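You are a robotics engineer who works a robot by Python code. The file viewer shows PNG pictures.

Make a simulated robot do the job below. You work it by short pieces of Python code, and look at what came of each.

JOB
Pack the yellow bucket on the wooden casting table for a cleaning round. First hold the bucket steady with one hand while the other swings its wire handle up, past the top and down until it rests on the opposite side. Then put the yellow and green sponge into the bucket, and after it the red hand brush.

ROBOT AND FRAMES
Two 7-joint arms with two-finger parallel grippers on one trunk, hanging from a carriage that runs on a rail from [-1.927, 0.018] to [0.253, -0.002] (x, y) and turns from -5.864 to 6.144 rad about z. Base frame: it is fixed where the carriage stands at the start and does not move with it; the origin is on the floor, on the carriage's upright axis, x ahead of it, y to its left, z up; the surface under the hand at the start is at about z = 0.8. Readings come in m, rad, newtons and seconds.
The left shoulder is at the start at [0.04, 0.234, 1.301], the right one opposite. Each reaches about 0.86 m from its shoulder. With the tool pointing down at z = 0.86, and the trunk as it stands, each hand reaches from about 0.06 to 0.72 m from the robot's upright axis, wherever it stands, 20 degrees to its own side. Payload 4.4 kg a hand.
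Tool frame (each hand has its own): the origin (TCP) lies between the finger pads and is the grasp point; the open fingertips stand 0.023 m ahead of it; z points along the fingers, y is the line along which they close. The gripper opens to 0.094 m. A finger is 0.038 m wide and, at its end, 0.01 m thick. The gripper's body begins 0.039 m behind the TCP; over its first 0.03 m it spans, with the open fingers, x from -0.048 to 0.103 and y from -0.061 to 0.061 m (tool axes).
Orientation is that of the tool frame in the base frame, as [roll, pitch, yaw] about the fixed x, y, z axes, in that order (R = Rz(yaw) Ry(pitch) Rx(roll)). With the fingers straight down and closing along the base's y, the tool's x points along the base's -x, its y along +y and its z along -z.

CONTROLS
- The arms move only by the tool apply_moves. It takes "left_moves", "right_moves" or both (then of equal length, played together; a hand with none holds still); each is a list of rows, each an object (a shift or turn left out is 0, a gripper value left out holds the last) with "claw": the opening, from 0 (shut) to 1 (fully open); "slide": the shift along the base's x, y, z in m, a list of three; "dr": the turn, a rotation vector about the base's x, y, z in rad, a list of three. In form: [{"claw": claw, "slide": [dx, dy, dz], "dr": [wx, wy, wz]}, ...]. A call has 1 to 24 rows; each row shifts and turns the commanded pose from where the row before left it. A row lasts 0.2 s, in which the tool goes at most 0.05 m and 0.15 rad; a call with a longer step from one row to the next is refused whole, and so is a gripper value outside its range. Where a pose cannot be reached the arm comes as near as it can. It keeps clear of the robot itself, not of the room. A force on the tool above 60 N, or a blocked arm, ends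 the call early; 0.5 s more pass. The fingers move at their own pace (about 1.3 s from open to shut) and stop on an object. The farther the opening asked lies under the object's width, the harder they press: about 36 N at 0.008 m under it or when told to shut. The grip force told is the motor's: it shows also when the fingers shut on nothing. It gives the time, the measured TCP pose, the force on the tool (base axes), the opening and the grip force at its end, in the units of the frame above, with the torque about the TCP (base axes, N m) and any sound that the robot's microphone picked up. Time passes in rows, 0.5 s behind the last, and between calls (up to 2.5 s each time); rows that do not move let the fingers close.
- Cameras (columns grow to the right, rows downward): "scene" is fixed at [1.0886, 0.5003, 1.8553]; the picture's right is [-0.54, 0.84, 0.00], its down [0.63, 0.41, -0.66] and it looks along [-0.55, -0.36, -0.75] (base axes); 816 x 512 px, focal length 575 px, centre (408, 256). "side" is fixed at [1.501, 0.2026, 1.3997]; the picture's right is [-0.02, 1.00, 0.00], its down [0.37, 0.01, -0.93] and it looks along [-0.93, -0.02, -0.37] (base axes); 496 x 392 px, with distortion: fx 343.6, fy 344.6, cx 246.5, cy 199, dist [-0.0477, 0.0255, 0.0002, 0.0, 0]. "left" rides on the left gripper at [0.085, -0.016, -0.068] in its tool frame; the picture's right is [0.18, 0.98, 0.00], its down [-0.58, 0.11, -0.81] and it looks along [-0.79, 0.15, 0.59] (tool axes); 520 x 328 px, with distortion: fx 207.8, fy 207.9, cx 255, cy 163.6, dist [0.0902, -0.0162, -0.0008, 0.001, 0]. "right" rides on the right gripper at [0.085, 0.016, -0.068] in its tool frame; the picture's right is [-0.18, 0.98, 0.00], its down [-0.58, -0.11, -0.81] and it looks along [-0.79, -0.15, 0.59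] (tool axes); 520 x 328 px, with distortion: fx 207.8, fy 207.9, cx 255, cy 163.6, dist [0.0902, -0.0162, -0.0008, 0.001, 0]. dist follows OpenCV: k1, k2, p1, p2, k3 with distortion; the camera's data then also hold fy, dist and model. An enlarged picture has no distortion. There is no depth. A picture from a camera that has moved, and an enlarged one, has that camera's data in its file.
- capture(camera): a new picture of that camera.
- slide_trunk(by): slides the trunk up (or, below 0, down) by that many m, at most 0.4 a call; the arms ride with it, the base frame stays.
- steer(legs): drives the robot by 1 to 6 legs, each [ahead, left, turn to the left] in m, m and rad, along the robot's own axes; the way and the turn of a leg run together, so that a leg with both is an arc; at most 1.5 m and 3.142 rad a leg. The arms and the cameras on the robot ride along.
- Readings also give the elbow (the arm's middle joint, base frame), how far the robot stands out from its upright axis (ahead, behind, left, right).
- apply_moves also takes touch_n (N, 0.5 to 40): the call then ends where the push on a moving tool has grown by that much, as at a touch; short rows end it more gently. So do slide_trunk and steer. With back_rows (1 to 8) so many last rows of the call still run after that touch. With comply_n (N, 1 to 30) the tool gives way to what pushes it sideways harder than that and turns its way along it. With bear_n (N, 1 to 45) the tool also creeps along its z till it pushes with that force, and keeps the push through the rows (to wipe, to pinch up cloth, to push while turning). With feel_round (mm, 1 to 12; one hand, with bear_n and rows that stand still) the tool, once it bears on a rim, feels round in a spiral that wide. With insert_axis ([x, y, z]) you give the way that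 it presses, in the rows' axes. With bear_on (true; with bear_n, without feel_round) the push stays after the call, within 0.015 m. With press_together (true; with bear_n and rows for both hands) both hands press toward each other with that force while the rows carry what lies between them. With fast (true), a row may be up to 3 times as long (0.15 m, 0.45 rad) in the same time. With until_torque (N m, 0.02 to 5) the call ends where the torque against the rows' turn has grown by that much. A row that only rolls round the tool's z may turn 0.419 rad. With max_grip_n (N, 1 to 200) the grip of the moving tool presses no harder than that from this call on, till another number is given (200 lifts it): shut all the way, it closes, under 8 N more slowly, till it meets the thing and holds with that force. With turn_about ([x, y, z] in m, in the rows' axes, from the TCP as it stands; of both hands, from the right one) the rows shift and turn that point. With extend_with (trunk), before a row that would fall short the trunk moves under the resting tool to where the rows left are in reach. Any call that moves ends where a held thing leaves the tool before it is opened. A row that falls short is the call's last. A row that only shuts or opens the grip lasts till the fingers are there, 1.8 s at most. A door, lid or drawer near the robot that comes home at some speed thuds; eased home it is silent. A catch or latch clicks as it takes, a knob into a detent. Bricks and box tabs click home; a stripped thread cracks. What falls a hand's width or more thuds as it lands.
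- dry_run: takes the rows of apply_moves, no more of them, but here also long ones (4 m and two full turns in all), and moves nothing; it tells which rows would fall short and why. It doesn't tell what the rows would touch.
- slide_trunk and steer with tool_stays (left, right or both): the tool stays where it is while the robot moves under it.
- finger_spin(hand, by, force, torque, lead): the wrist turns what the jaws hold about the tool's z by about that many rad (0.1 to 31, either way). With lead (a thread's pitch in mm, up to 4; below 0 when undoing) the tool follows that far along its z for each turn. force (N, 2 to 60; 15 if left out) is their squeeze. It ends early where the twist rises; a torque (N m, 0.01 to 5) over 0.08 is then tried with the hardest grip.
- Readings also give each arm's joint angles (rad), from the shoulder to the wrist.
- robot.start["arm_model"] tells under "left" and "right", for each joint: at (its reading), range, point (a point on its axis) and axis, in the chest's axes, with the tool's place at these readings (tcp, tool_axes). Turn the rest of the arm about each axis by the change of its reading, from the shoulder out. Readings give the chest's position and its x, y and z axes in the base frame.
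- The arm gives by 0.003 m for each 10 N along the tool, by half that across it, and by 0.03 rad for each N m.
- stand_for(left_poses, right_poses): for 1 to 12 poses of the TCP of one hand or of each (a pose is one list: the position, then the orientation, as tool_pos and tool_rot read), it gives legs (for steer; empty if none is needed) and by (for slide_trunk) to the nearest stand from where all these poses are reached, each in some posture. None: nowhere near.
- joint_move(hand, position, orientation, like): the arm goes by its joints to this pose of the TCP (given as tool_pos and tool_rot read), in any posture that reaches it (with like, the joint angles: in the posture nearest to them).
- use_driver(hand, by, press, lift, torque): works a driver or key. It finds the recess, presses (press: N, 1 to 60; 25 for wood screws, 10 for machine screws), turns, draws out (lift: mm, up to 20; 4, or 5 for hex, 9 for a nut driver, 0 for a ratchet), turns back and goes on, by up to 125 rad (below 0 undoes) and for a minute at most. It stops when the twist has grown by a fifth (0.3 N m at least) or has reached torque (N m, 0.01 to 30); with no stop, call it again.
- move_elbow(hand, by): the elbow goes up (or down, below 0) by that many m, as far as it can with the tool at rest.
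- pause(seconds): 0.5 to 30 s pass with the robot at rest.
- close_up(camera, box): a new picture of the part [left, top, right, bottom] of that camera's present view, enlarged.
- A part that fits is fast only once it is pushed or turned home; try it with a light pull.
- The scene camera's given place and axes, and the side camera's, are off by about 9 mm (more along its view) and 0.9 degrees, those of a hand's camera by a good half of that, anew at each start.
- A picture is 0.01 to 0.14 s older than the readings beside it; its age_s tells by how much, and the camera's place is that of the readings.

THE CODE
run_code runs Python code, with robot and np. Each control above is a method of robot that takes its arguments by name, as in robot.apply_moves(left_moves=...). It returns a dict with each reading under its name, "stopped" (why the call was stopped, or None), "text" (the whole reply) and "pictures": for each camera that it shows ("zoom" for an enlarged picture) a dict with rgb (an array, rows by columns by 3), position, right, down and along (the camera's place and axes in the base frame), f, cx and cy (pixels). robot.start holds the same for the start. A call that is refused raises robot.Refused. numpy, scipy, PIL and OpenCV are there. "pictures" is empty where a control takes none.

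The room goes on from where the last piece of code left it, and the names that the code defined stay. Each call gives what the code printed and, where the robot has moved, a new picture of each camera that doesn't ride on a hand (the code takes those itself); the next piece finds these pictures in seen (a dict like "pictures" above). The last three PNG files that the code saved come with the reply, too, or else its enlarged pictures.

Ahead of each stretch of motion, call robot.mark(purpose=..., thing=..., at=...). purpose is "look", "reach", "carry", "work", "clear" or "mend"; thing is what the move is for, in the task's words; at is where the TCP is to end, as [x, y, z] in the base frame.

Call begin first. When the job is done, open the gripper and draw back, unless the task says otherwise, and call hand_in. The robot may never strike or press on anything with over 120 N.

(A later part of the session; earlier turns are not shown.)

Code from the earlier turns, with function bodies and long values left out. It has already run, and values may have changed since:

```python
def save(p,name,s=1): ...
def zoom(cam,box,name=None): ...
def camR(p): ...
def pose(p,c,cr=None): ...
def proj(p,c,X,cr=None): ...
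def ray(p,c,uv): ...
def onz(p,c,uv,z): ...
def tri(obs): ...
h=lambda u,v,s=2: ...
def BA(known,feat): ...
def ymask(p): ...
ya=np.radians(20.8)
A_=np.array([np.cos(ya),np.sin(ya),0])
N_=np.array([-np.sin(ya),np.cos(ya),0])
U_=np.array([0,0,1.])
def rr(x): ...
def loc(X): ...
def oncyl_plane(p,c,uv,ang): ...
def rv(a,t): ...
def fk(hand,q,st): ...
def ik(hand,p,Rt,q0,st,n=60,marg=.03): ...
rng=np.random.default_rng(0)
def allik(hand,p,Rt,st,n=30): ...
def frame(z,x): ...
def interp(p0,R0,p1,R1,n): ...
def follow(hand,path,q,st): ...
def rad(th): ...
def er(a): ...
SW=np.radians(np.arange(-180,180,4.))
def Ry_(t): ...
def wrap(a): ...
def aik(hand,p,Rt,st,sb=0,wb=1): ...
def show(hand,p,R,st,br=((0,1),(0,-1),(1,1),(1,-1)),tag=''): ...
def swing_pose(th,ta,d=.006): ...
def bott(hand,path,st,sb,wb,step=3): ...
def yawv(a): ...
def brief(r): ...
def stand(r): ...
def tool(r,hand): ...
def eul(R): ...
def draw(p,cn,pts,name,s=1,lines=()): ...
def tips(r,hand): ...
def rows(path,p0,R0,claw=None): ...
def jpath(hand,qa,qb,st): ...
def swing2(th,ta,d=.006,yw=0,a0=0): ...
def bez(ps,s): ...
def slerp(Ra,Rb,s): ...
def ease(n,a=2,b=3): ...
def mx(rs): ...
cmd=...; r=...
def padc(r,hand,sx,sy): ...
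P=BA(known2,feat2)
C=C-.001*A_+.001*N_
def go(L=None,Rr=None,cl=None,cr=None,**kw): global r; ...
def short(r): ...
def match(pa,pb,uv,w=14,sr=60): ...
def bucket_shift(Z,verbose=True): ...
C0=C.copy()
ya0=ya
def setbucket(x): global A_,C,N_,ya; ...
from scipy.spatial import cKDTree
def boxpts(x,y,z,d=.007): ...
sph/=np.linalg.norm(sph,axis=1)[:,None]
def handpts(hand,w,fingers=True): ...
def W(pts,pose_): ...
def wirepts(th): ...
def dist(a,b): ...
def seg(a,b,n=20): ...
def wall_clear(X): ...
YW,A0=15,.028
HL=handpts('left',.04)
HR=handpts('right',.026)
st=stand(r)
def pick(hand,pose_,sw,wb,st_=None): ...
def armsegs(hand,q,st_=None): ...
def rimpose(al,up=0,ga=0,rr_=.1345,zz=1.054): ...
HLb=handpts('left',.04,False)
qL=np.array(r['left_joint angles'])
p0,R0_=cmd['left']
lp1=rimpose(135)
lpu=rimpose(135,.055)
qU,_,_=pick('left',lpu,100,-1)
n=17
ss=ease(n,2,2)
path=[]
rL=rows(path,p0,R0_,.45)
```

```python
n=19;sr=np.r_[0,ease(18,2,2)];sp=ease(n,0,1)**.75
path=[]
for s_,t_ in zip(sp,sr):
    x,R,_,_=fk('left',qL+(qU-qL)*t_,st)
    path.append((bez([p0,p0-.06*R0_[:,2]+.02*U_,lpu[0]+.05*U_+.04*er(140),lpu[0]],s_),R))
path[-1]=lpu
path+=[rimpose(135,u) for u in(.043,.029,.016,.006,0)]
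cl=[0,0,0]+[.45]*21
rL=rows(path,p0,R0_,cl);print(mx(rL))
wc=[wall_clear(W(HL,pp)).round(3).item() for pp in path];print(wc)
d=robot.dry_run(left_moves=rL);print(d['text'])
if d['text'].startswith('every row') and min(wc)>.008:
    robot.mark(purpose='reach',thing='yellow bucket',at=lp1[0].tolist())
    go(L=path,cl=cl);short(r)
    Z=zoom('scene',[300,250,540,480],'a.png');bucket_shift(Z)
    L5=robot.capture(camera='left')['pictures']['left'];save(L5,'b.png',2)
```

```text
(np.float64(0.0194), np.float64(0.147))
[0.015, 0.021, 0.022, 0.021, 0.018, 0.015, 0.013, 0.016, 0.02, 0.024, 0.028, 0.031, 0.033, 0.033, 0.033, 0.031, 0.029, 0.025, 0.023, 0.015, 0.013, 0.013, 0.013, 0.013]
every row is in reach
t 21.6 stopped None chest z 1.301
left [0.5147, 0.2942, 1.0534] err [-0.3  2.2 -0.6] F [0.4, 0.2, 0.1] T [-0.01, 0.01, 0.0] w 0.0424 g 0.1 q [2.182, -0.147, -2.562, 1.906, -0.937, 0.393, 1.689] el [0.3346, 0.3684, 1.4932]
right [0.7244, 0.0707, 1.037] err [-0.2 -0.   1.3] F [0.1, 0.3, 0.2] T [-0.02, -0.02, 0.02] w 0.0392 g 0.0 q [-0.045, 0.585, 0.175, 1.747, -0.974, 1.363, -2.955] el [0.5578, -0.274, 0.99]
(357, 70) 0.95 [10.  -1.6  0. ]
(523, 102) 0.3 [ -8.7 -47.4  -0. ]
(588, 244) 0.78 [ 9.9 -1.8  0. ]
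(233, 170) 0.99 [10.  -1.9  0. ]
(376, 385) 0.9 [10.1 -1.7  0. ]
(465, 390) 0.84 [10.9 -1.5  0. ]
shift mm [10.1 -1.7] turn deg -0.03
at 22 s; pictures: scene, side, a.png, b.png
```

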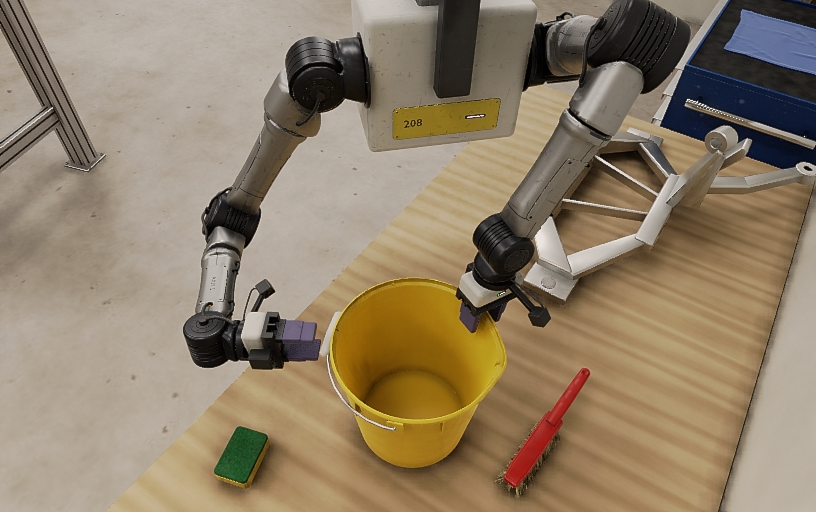

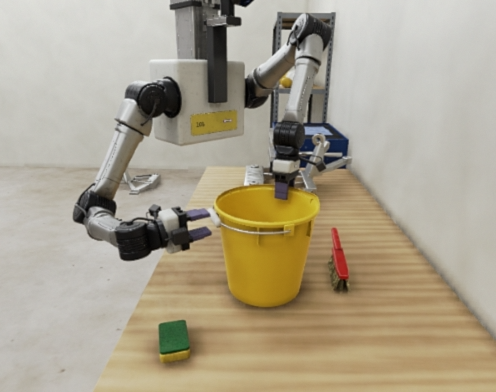

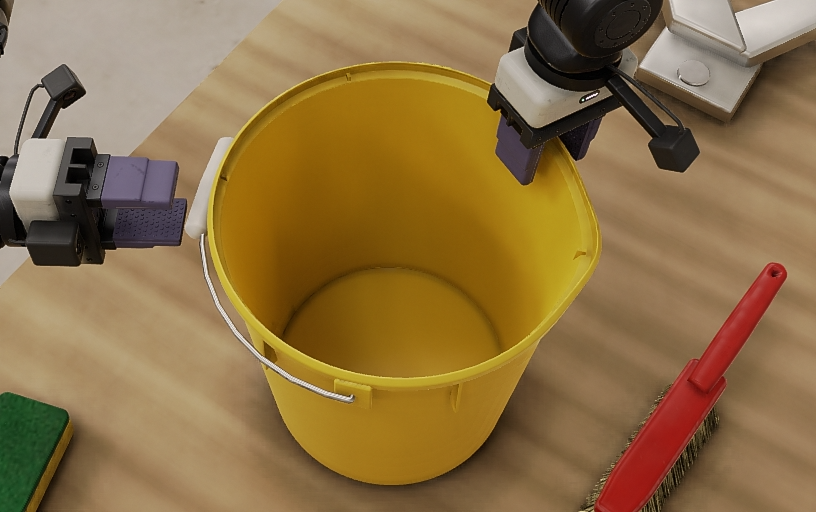

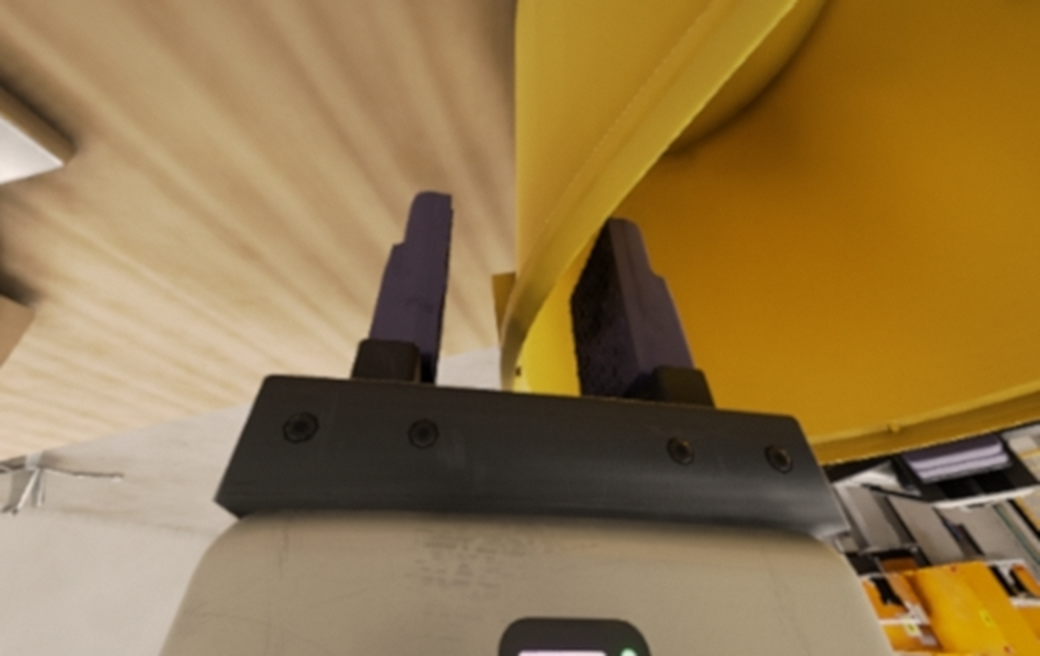

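```python
robot.mark(purpose='work',thing='yellow bucket',at=cmd['left'][0].tolist())
go(L=[cmd['left']]*2,cl=0.,max_grip_n=20);short(r)
Z=zoom('scene',[300,250,540,480],'a.png');setbucket(bucket_shift(Z))
zr5=zoom('right',[190,30,320,160]);save(zr5,'b.png',2.5)
L5=robot.capture(camera='left')['pictures']['left'];save(L5,'c.png',2)
l=loc(tool(r,'left')[0]);print(np.hypot(*l[:2]))
```

```text
t 23.8 stopped None chest z 1.301
left [0.5146, 0.2934, 1.054] err [-0.4  1.4  0. ] F [-0.6, -1.2, 0.4] T [-0.11, -0.33, -0.2] w 0.011 g 18.3 q [2.183, -0.148, -2.562, 1.909, -0.937, 0.384, 1.691] el [0.3366, 0.3666, 1.4932]
right [0.7244, 0.0705, 1.037] err [-0.2 -0.2  1.3] F [-0.6, 0.3, -0.4] T [-0.01, 0.0, -0.01] w 0.0392 g 0.0 q [-0.045, 0.585, 0.175, 1.747, -0.974, 1.363, -2.955] el [0.5578, -0.274, 0.99]
   left_mean force : [-0.05, -0.18, 0.07]
   right_mean force : [-0.02, -0.04, -0.04]
(357, 70) 0.93 [12.6 -2.2  0. ]
(523, 102) 0.31 [  8.8 -24.1  -0. ]
(588, 244) 0.78 [ 7.3 -0.6  0. ]
(233, 170) 0.98 [12.5  1.4  0. ]
(376, 385) 0.92 [9.  2.8 0. ]
(465, 390) 0.86 [7.5 1.8 0. ]
shift mm [10.  -0.1] turn deg 1.31
0.13481194746763053
at 24 s; pictures: scene, side, a.png, b.png, c.png
```

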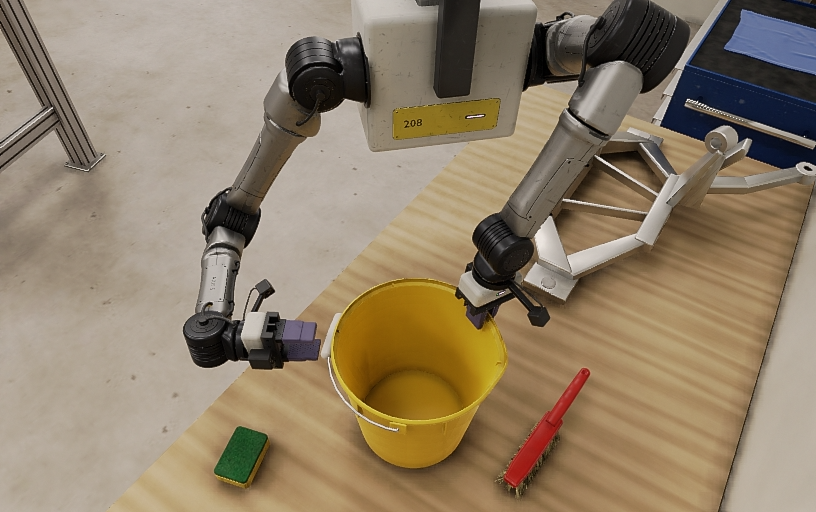

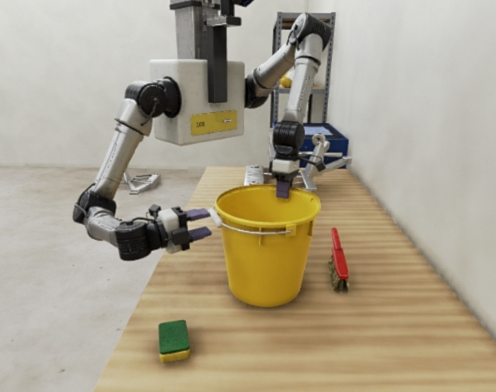

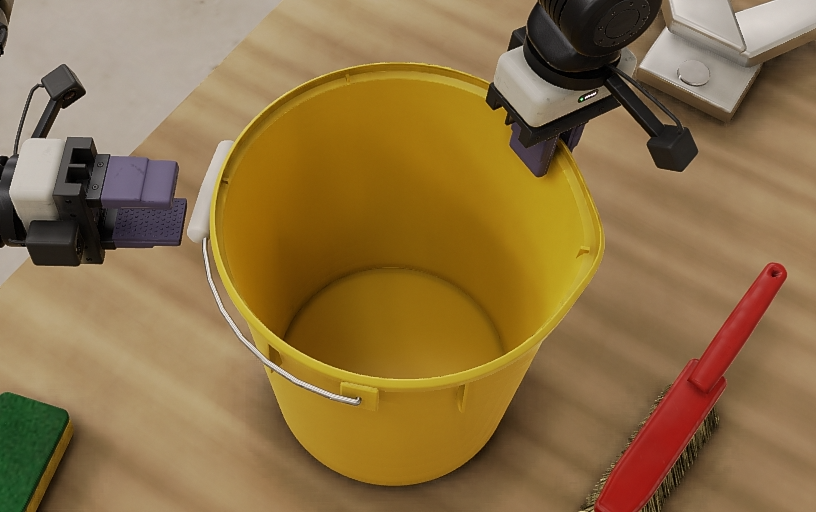

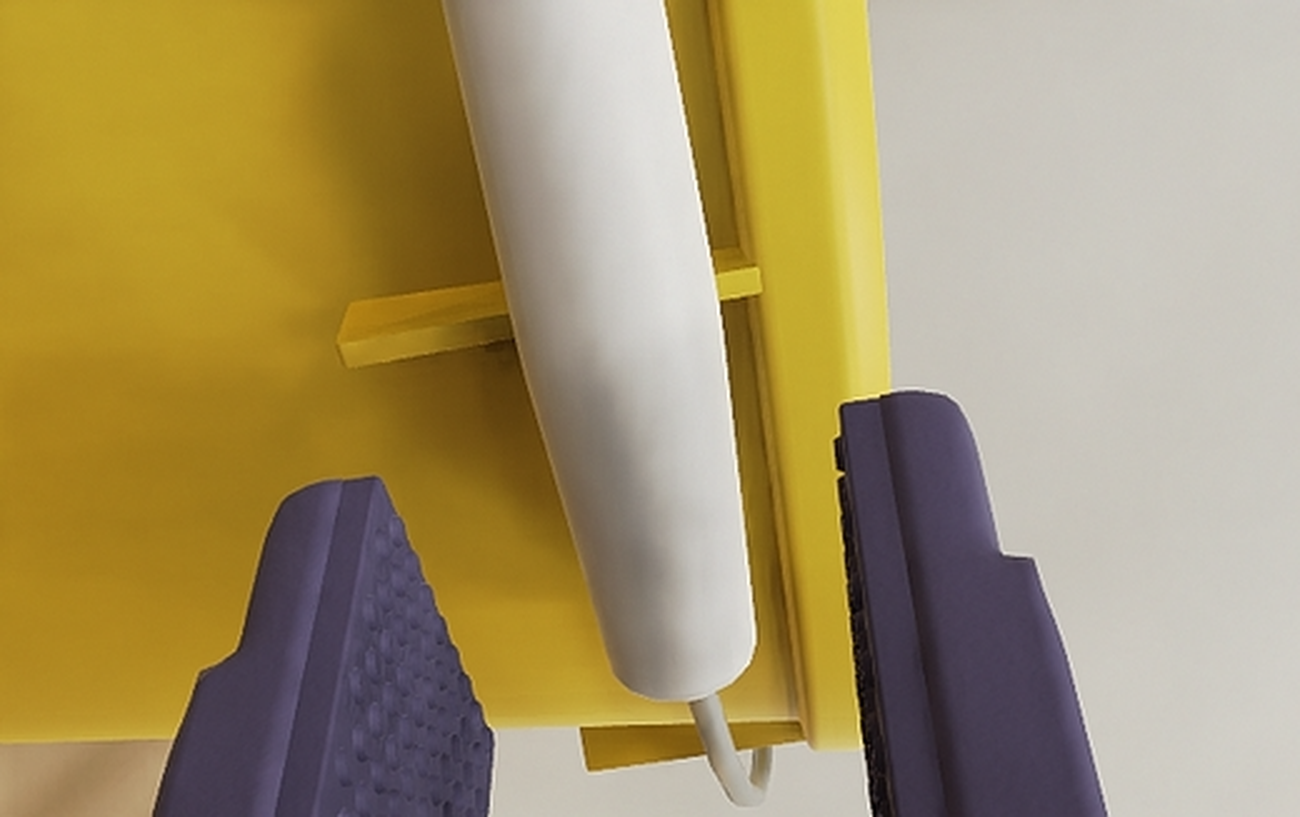

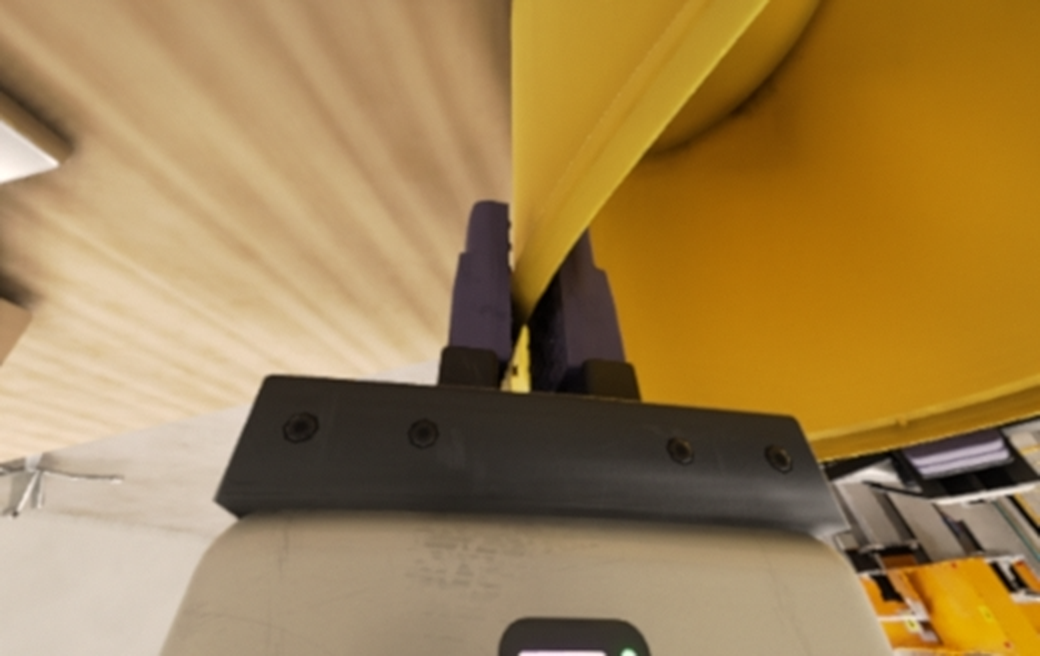

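```python
X=onz(zr5,'right',h(341,356,2.5),P['r-90'][2]);print('rib-90',loc(X),'was',P['r-90']-C0)
o,d_=ray(zr5,'right',h(341,356,2.5));Y=C+rv([0,0,1],ya-ya0)@(P['r-90']-C0);print('miss',((Y-o)-d_*((Y-o)@d_)).round(4))
pg=swing2(-3,-3,.0025,YW,A0);p0,R0_=cmd['right']
path=[(bez([p0,pg[0]-.015*pg[1][:,2],pg[0]],s),slerp(R0_,pg[1],s)) for s in ease(6,1,2)]
up=[swing2(t,t,np.interp(t,[18,45],[.0025,.012]),YW,A0) for t in -3+98*ease(22,4,3)]
print(robot.dry_run(right_moves=rows(path[-1:]+up,p0,R0_))['text'])
robot.mark(purpose='reach',thing='wire handle',at=pg[0].tolist())
go(Rr=path,cr=[.42,.42,.42,.34,.27,.27]);short(r)
zr6=zoom('right',[190,50,320,180]);save(zr6,'a.png',2)
z6=zoom('scene',[270,295,370,375],'b.png')
zd6=zoom('side',[175,190,245,250]);save(zd6,'c.png',2)
```

```text
rib-90 [-0.00202344 -0.13573405  1.00833873] was [ 0.04724416 -0.1292151  -0.03786127]
miss [ 0.001  -0.0001 -0.0004]
every row is in reach
t 25.5 stopped None chest z 1.301
left [0.5146, 0.2938, 1.0539] err [-0.4  1.8 -0.1] F [-0.8, -0.6, 0.7] T [-0.12, -0.27, -0.27] w 0.011 g 17.8 q [2.185, -0.148, -2.564, 1.909, -0.939, 0.382, 1.689] el [0.3366, 0.3666, 1.4932]
right [0.7307, 0.0994, 1.0363] err [ 0.2  0.8 -1.3] F [0.1, -1.1, -0.3] T [0.0, 0.0, -0.03] w 0.0251 g 0.2 q [0.089, 0.578, 0.077, 1.644, -0.967, 1.449, -2.967] el [0.5828, -0.2403, 0.994]
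at 25 s; pictures: scene, side, a.png, b.png, c.png
```

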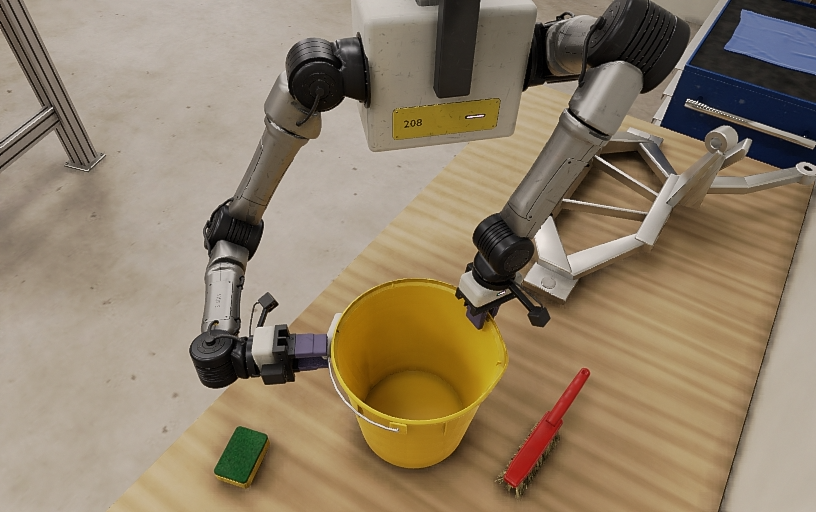

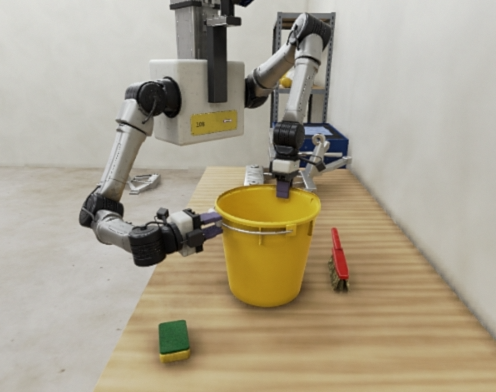

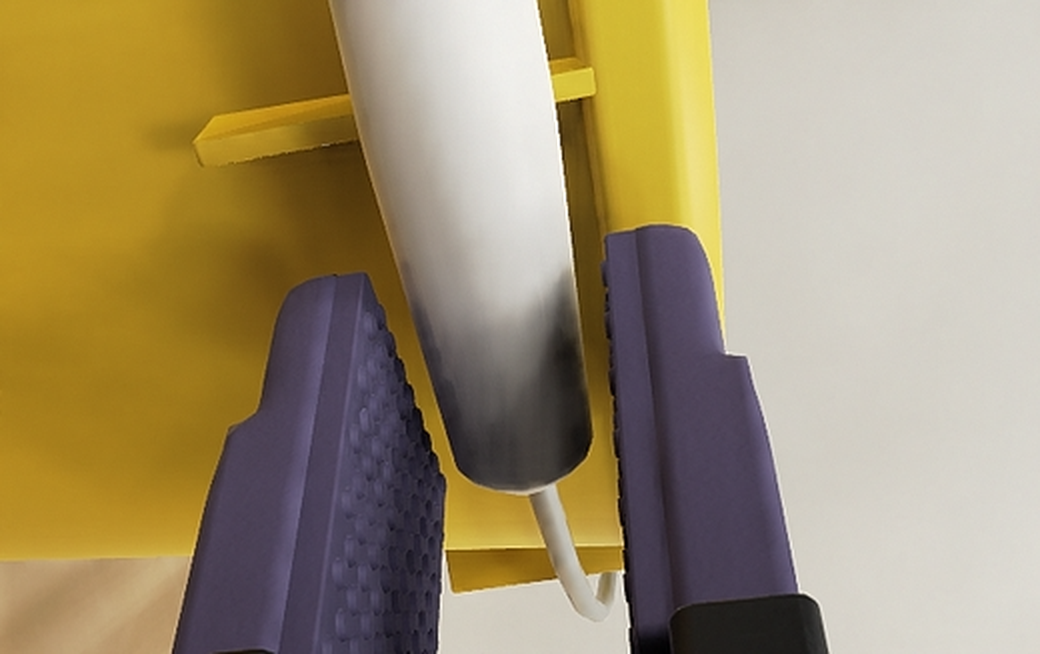

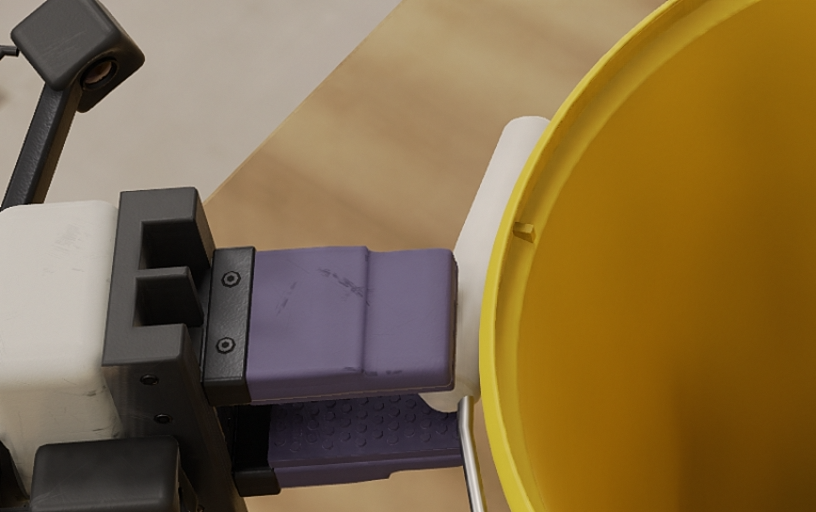

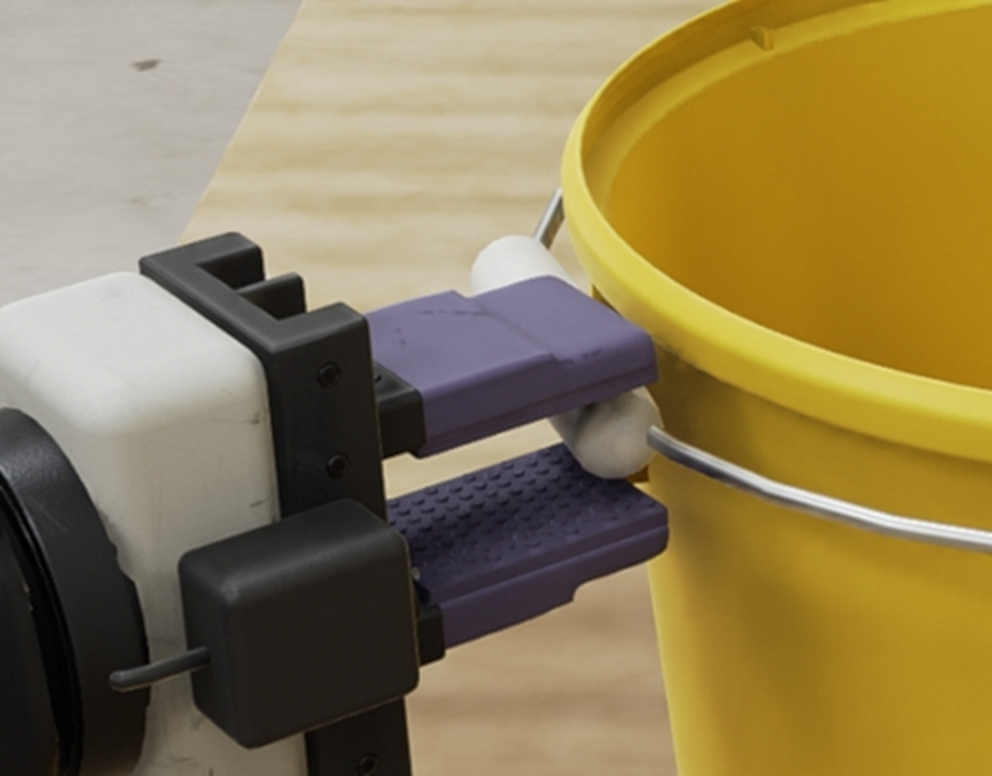

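```python
def rimpose2(al,up=0,ga=20,rr_=.1348,zz=1.054,tl=7.3):
    tl=np.radians(tl);zt=-U_*np.cos(tl)-er(al)*np.sin(tl);g=np.radians(ga);zt=zt*np.cos(g)-er(al-90)*np.sin(g)
    p=C+rr_*er(al);p[2]=zz;return p-up*zt,frame(zt,er(al+90))
def LP(a,n_,z): p=C+a*A_+n_*N_;p[2]=z;return p
def transfer():
    p0,R0_=cmd['left'];p2,R2=rimpose2(225)
    a=p0-.05*R0_[:,2];b=rimpose2(225,.058)[0]
    path=[(p0,R0_),(p0-.008*R0_[:,2],R0_),(p0-.027*R0_[:,2],R0_),(a,slerp(R0_,R2,.03))]
    n=12
    for s,t in zip(ease(n,1,1),np.linspace(.03,.97,n+1)[1:]):
        path.append((bez([a,LP(-.30,.11,1.135),LP(-.27,-.10,1.135),b],s),slerp(R0_,R2,t)))
    path+=[rimpose2(225,u) for u in(.038,.02,.006,0)]
    return path
TH1=92
tp=transfer();print(len(tp),mx(rows(tp,*cmd['left'])))
rp=swing2(TH1,TH1,.012,YW,A0);HLt=handpts('left',.036)
print('wall',[wall_clear(W(HLt,pp)).round(3).item() for pp in tp])
print('wire',[dist(W(HLt,pp),wirepts(TH1)).round(3).item() for pp in tp])
print('hand',[dist(W(HLt,pp),W(HR,rp)).round(3).item() for pp in tp])
upS=[swing2(t,t,.012,YW,A0) for t in(20,45,70,TH1)]
dnS=[swing2(t,ta,.008,YW,A0) for t,ta in((110,102),(130,105),(150,105),(166,105),(182,105))]
Lp=[cmd['left']]*4+tp[3:16]+[tp[-1]]*6;Rp=upS+[upS[-1]]*14+dnS
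print(robot.dry_run(left_moves=rows(Lp,*cmd['left']),right_moves=rows(Rp,*cmd['right']))['text'])
```

```text
20 (np.float64(0.0451), np.float64(0.125))
wall [0.011, 0.011, 0.011, 0.017, 0.019, 0.032, 0.052, 0.069, 0.081, 0.086, 0.077, 0.065, 0.05, 0.036, 0.019, 0.016, 0.01, 0.01, 0.01, 0.01]
wire [0.044, 0.043, 0.043, 0.042, 0.042, 0.06, 0.065, 0.067, 0.075, 0.071, 0.066, 0.061, 0.06, 0.056, 0.034, 0.027, 0.028, 0.027, 0.028, 0.028]
hand [0.047, 0.044, 0.035, 0.032, 0.051, 0.088, 0.104, 0.098, 0.102, 0.107, 0.101, 0.094, 0.096, 0.104, 0.092, 0.074, 0.075, 0.078, 0.082, 0.084]
every row is in reach
at 25 s; pictures: scene, side
```

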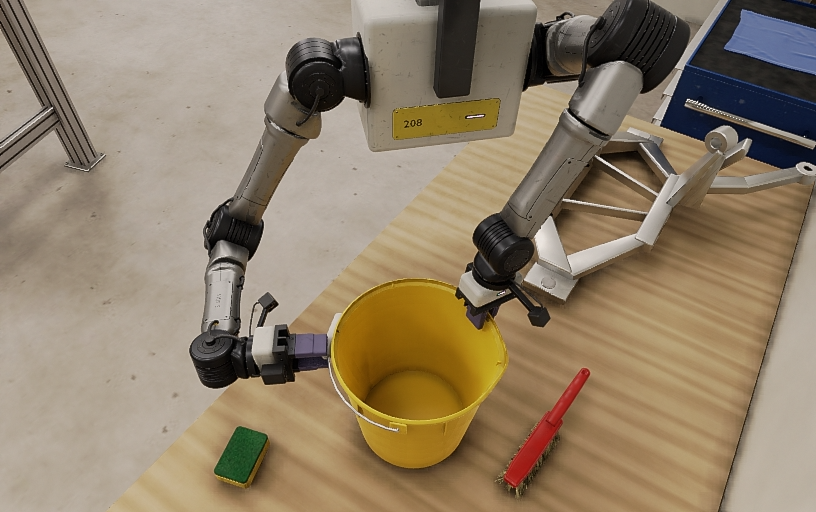

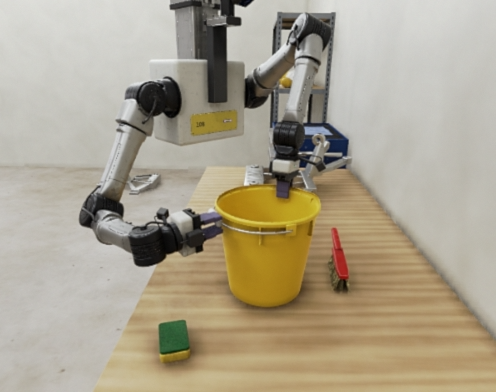

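```python
up=[swing2(t,t,np.interp(t,[0,18,45],[.003,.003,.012]),YW,A0) for t in -3+58*ease(20,2,1)]
robot.mark(purpose='work',thing='wire handle',at=swing2(TH1,TH1,.012,YW,A0)[0].tolist())
go(Rr=up,touch_n=6);short(r)
zr7=zoom('right',[150,50,360,200]);save(zr7,'a.png',2)
Z=zoom('scene',[300,250,540,480],'b.png');bucket_shift(Z)
```

```text
t 32.5 stopped None chest z 1.301
left [0.5141, 0.2943, 1.0532] err [-0.9  2.3 -0.8] F [-0.1, -0.4, 0.2] T [-0.07, -0.33, -0.1] w 0.011 g 18.3 q [2.185, -0.148, -2.564, 1.909, -0.937, 0.382, 1.693] el [0.3343, 0.3618, 1.4921]
right [0.7005, 0.1685, 1.1732] err [ 0.6  1.1 -0.5] F [-0.2, 0.2, -0.6] T [-0.01, -0.01, 0.0] w 0.0251 g 0.6 q [0.789, 0.822, -0.473, 1.948, -1.445, 1.674, -1.92] el [0.7297, -0.1759, 1.1368]
(357, 70) 0.96 [10.5  0.8  0. ]
(523, 102) 0.32 [  9.1 -23.6  -0. ]
(588, 244) 0.69 [7.4 0.6 0. ]
(233, 170) 0.87 [15.8  4.2  0. ]
(376, 385) 0.75 [8.5 5.  0. ]
(465, 390) 0.93 [7.8 3.8 0. ]
shift mm [10.2  2.6] turn deg 1.27
at 32 s; pictures: scene, side, a.png, b.png
```

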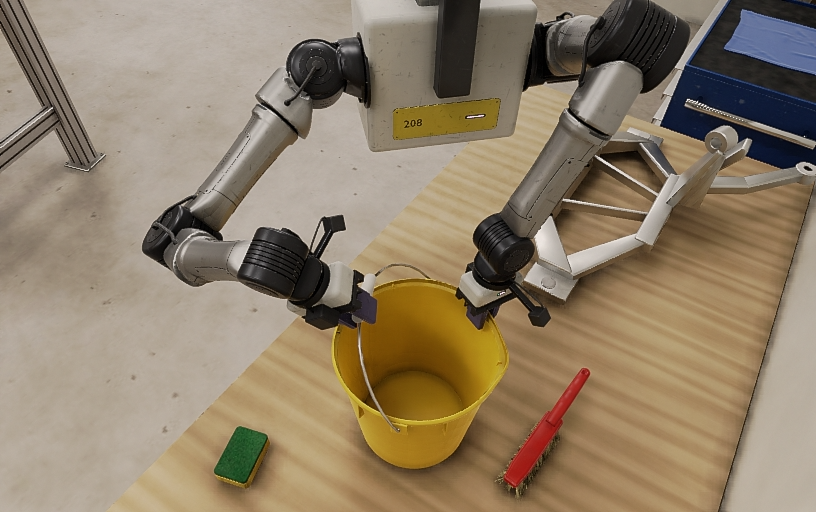

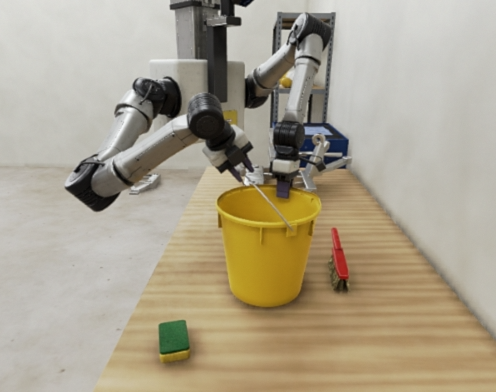

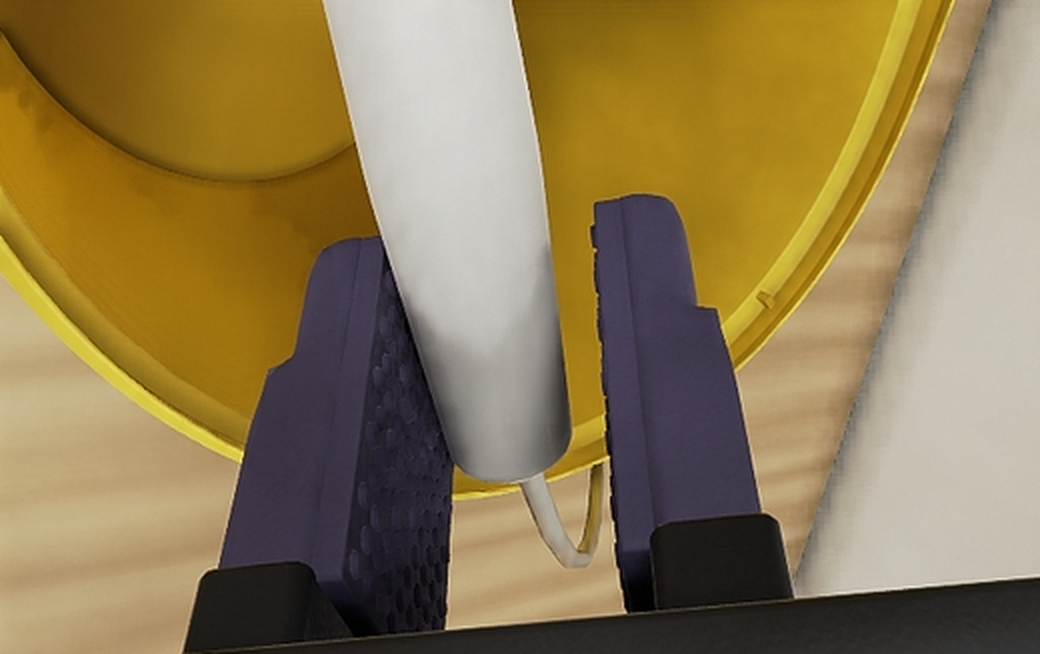

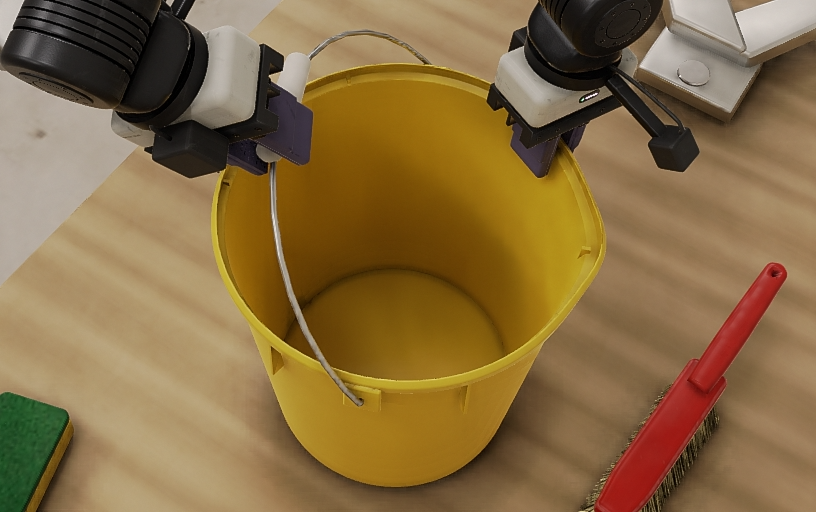

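```python
setbucket([.0106,.0012,np.radians(1.9)])
up=[swing2(t,t,.012,YW,A0) for t in 55+(TH1-55)*ease(14,2,2)]
go(Rr=up,cr=0.,max_grip_n=4);short(r)
zr7=zoom('right',[150,50,360,200]);save(zr7,'a.png',2)
Z=zoom('scene',[300,250,540,480],'b.png');bucket_shift(Z)
zd=zoom('side',[190,70,350,250]);save(zd,'c.png',2)
```

```text
t 35.5 stopped None chest z 1.3011
left [0.5138, 0.2942, 1.0532] err [-1.2  2.2 -0.8] F [-1.7, -1.6, 0.8] T [-0.15, -0.36, -0.16] w 0.011 g 18.1 q [2.183, -0.15, -2.566, 1.909, -0.939, 0.38, 1.693] el [0.3343, 0.3618, 1.4921]
right [0.6653, 0.2579, 1.2029] err [0.6 1.2 1.2] F [2.7, 0.9, -0.9] T [0.04, 0.0, 0.02] w 0.0198 g 6.3 q [1.454, 0.581, -1.241, 1.656, -1.382, 1.901, -1.614] el [0.7576, -0.0313, 1.2777]
(357, 70) 0.61 [-14.5 -12.3   0. ]
(523, 102) 0.28 [17.6 -1.8 -0. ]
(588, 244) 0.7 [6.9 0.3 0. ]
(233, 170) 0.92 [11.2  1.8  0. ]
(376, 385) 0.59 [-10.9  29.    0. ]
(465, 390) 0.93 [7.9 3.1 0. ]
shift mm [9.4 1.5] turn deg 0.83
at 36 s; pictures: scene, side, a.png, b.png, c.png
```

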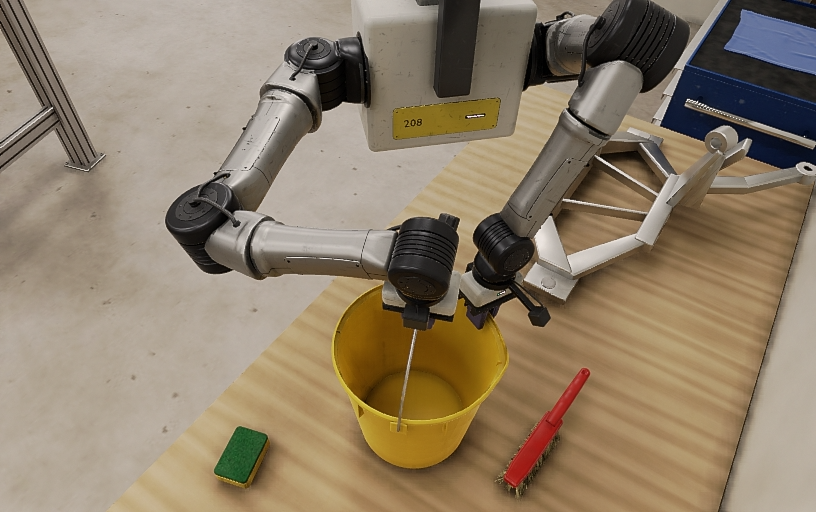

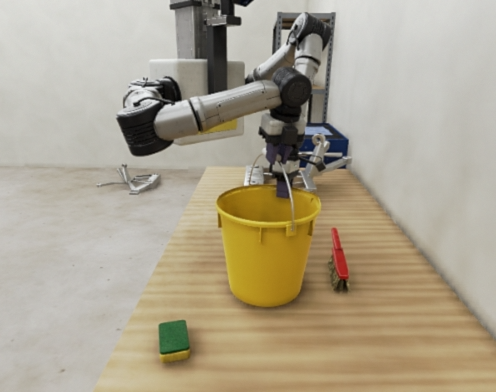

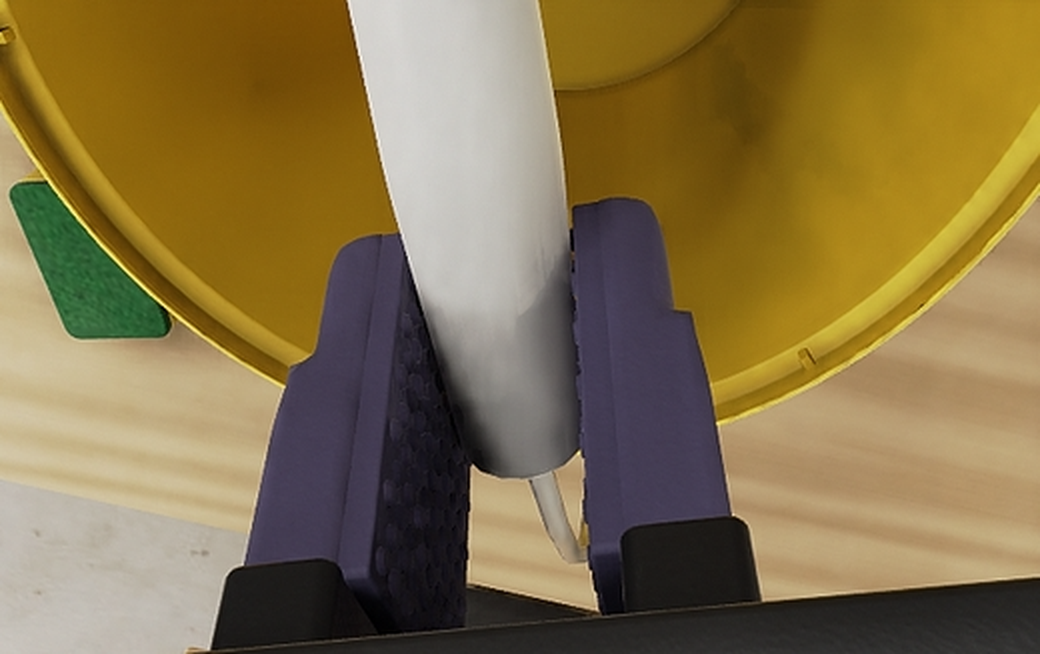

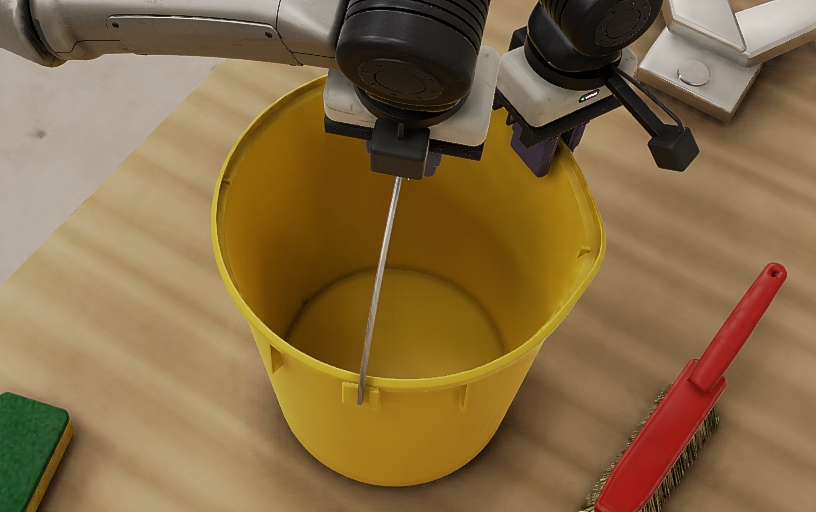

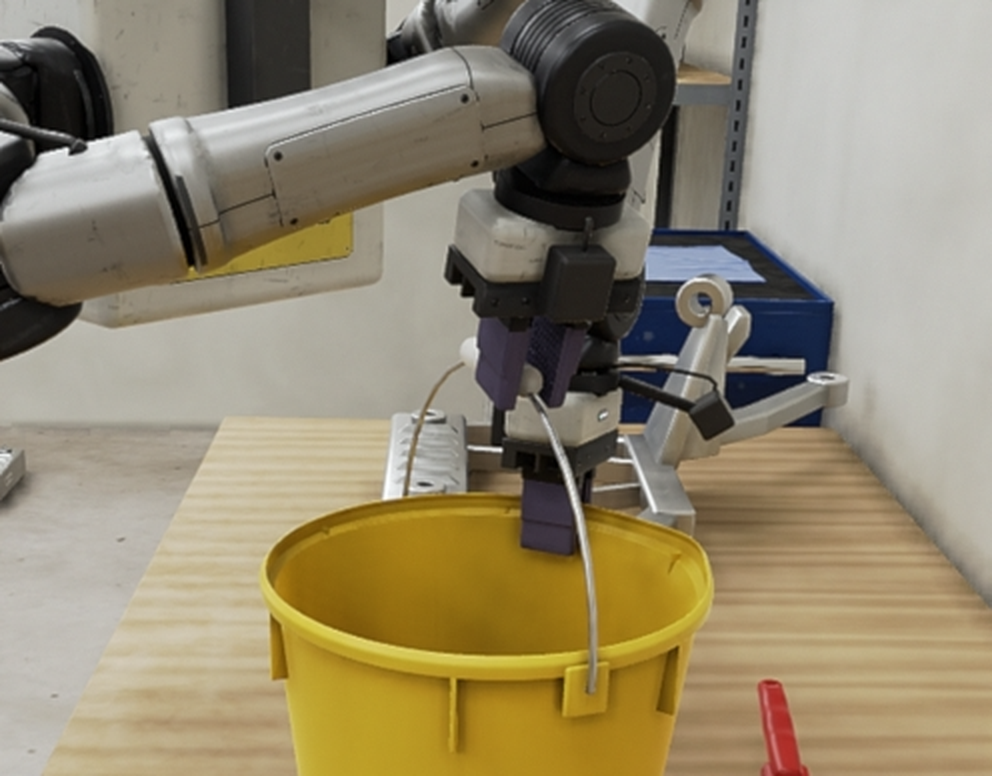

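```python
setbucket([.0094,.0011,np.radians(1.3)])
tp=transfer();tp=tp+[tp[-1]]
cl=[.38]*(len(tp)-2)+[0.,0.]
rp=tool(r,'right')
print(mx(rows(tp,*cmd['left'])),min(wall_clear(W(HLt,pp)) for pp in tp),min(dist(W(HLt,pp),wirepts(TH1)) for pp in tp),min(dist(W(HLt,pp),W(HR,rp)) for pp in tp))
d=robot.dry_run(left_moves=rows(tp,*cmd['left'],cl));print(d['text'])
if d['text'].startswith('every row'):
    robot.mark(purpose='reach',thing='yellow bucket',at=tp[-1][0].tolist())
    go(L=tp,cl=cl,max_grip_n=20);short(r)
    Z=zoom('scene',[300,250,540,480],'b.png');bucket_shift(Z)
    zd=zoom('side',[190,70,350,250]);save(zd,'c.png',2)
```

```text
(np.float64(0.0451), np.float64(0.125)) 0.009854351145151794 0.027462725884567128 0.031444026651998774
every row is in reach
t 41.3 stopped None chest z 1.3012
left [0.5846, 0.1183, 1.0552] err [-0.1  2.8  1.2] F [-0.6, 0.5, -0.1] T [0.02, -0.04, 0.08] w 0.0114 g 2.0 q [1.824, -0.225, -2.049, 1.829, -1.878, 0.871, 1.007] el [0.3913, 0.3613, 1.3781]
right [0.6652, 0.2577, 1.2028] err [0.5 1.  1.1] F [0.8, -0.9, -0.3] T [0.03, 0.01, 0.01] w 0.0198 g 5.6 q [1.45, 0.583, -1.237, 1.658, -1.382, 1.899, -1.614] el [0.7565, -0.0339, 1.2743]
(357, 70) 0.62 [-13.2 -12.6   0. ]
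(523, 102) 0.83 [ 8.9 -1.8 -0. ]
(588, 244) 0.71 [6.8 0.3 0. ]
(233, 170) 0.92 [11.7  2.2  0. ]
(376, 385) 0.59 [-10.9  29.    0. ]
(465, 390) 0.92 [6.9 3.3 0. ]
shift mm [9.1 1.4] turn deg 1.19
at 41 s; pictures: scene, side, b.png, c.png
```

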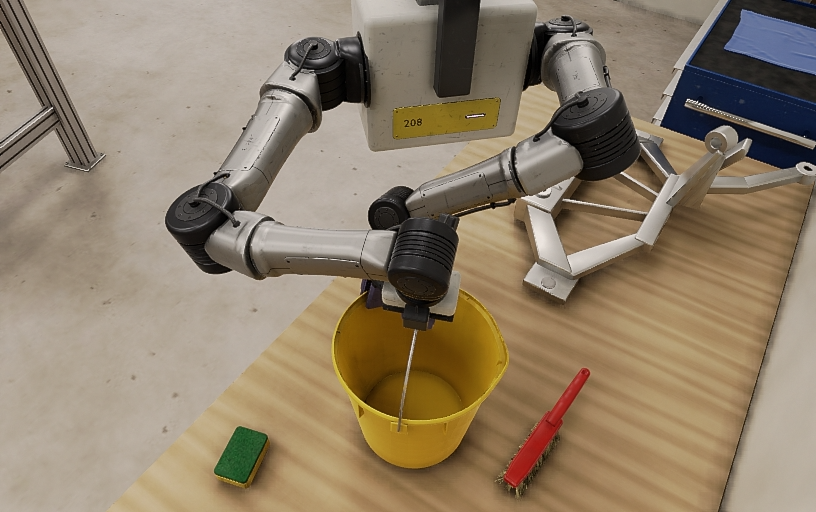

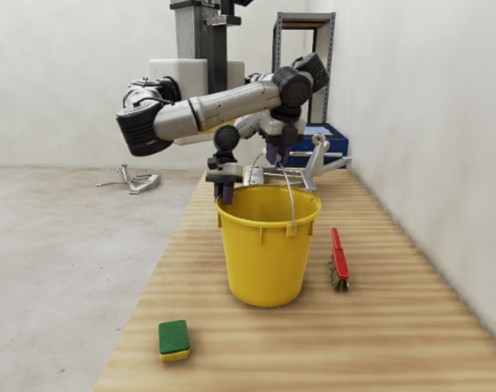

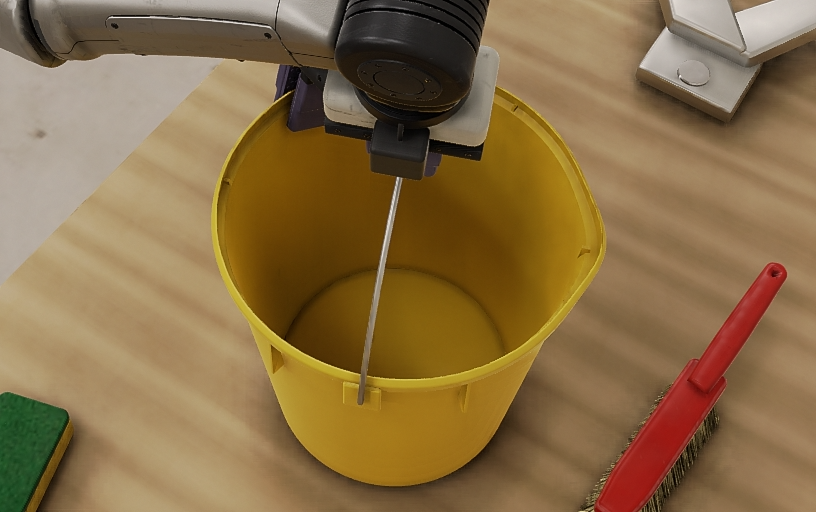

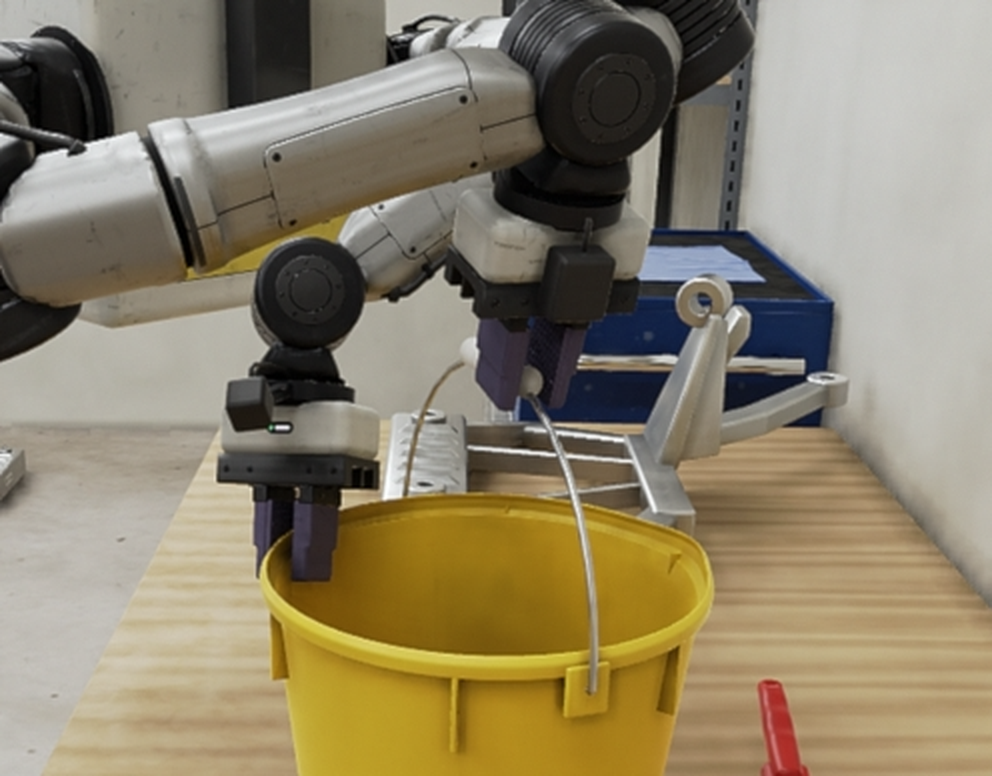

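```python
setbucket([.0091,.0011,np.radians(1.3)])
st=stand(r);lp=tool(r,'left');XL=W(handpts('left',.011),lp);qLn=np.array(r['left_joint angles'])
def swing3(th,ta,d,w,a0=A0):
    p,R=swing2(th,ta,d,YW,a0);return p-(w/2-.01)*R[:,1],R
for th,ta,w in[(92,92,.02),(120,106,.02),(150,108,.046),(168,108,.046),(188,108,.046)]:
    rp=swing3(th,ta,.008,w);o=[]
    for sw in(72,84,96,108,120):
        qR,mR,eR=pick('right',rp,sw,1);o.append((sw,round(mR,2).item(),round(dist(XL,armsegs('right',qR)),3).item(),round(dist(armsegs('left',qLn),armsegs('right',qR)),3).item(),eR[2].round(2).item()))
    print(th,o,'hand-Larm',dist(armsegs('left',qLn),W(HR,rp)).round(3))
```

```text
92 [(72, 0.07, 0.141, 0.224, 1.26), (84, 0.23, 0.167, 0.239, 1.31), (96, 0.38, 0.189, 0.249, 1.36), (108, 0.52, 0.205, 0.252, 1.41), (120, 0.41, 0.211, 0.252, 1.45)] hand-Larm 0.105
120 [(72, -0.11, 0.096, 0.163, 1.26), (84, 0.03, 0.126, 0.181, 1.3), (96, 0.16, 0.142, 0.197, 1.34), (108, 0.29, 0.156, 0.21, 1.38), (120, 0.41, 0.167, 0.222, 1.42)] hand-Larm 0.115
150 [(72, -0.07, 0.059, 0.126, 1.24), (84, 0.05, 0.088, 0.143, 1.27), (96, 0.18, 0.103, 0.158, 1.31), (108, 0.3, 0.116, 0.171, 1.35), (120, 0.41, 0.128, 0.183, 1.38)] hand-Larm 0.147
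168 [(72, -0.01, 0.035, 0.108, 1.22), (84, 0.11, 0.067, 0.122, 1.25), (96, 0.22, 0.08, 0.135, 1.29), (108, 0.34, 0.092, 0.147, 1.32), (120, 0.44, 0.103, 0.158, 1.35)] hand-Larm 0.173
188 [(72, 0.06, 0.009, 0.098, 1.2), (84, 0.17, 0.04, 0.108, 1.23), (96, 0.28, 0.063, 0.118, 1.26), (108, 0.39, 0.072, 0.127, 1.29), (120, 0.44, 0.08, 0.136, 1.32)] hand-Larm 0.203
at 41 s; pictures: none, as the robot has not moved
```

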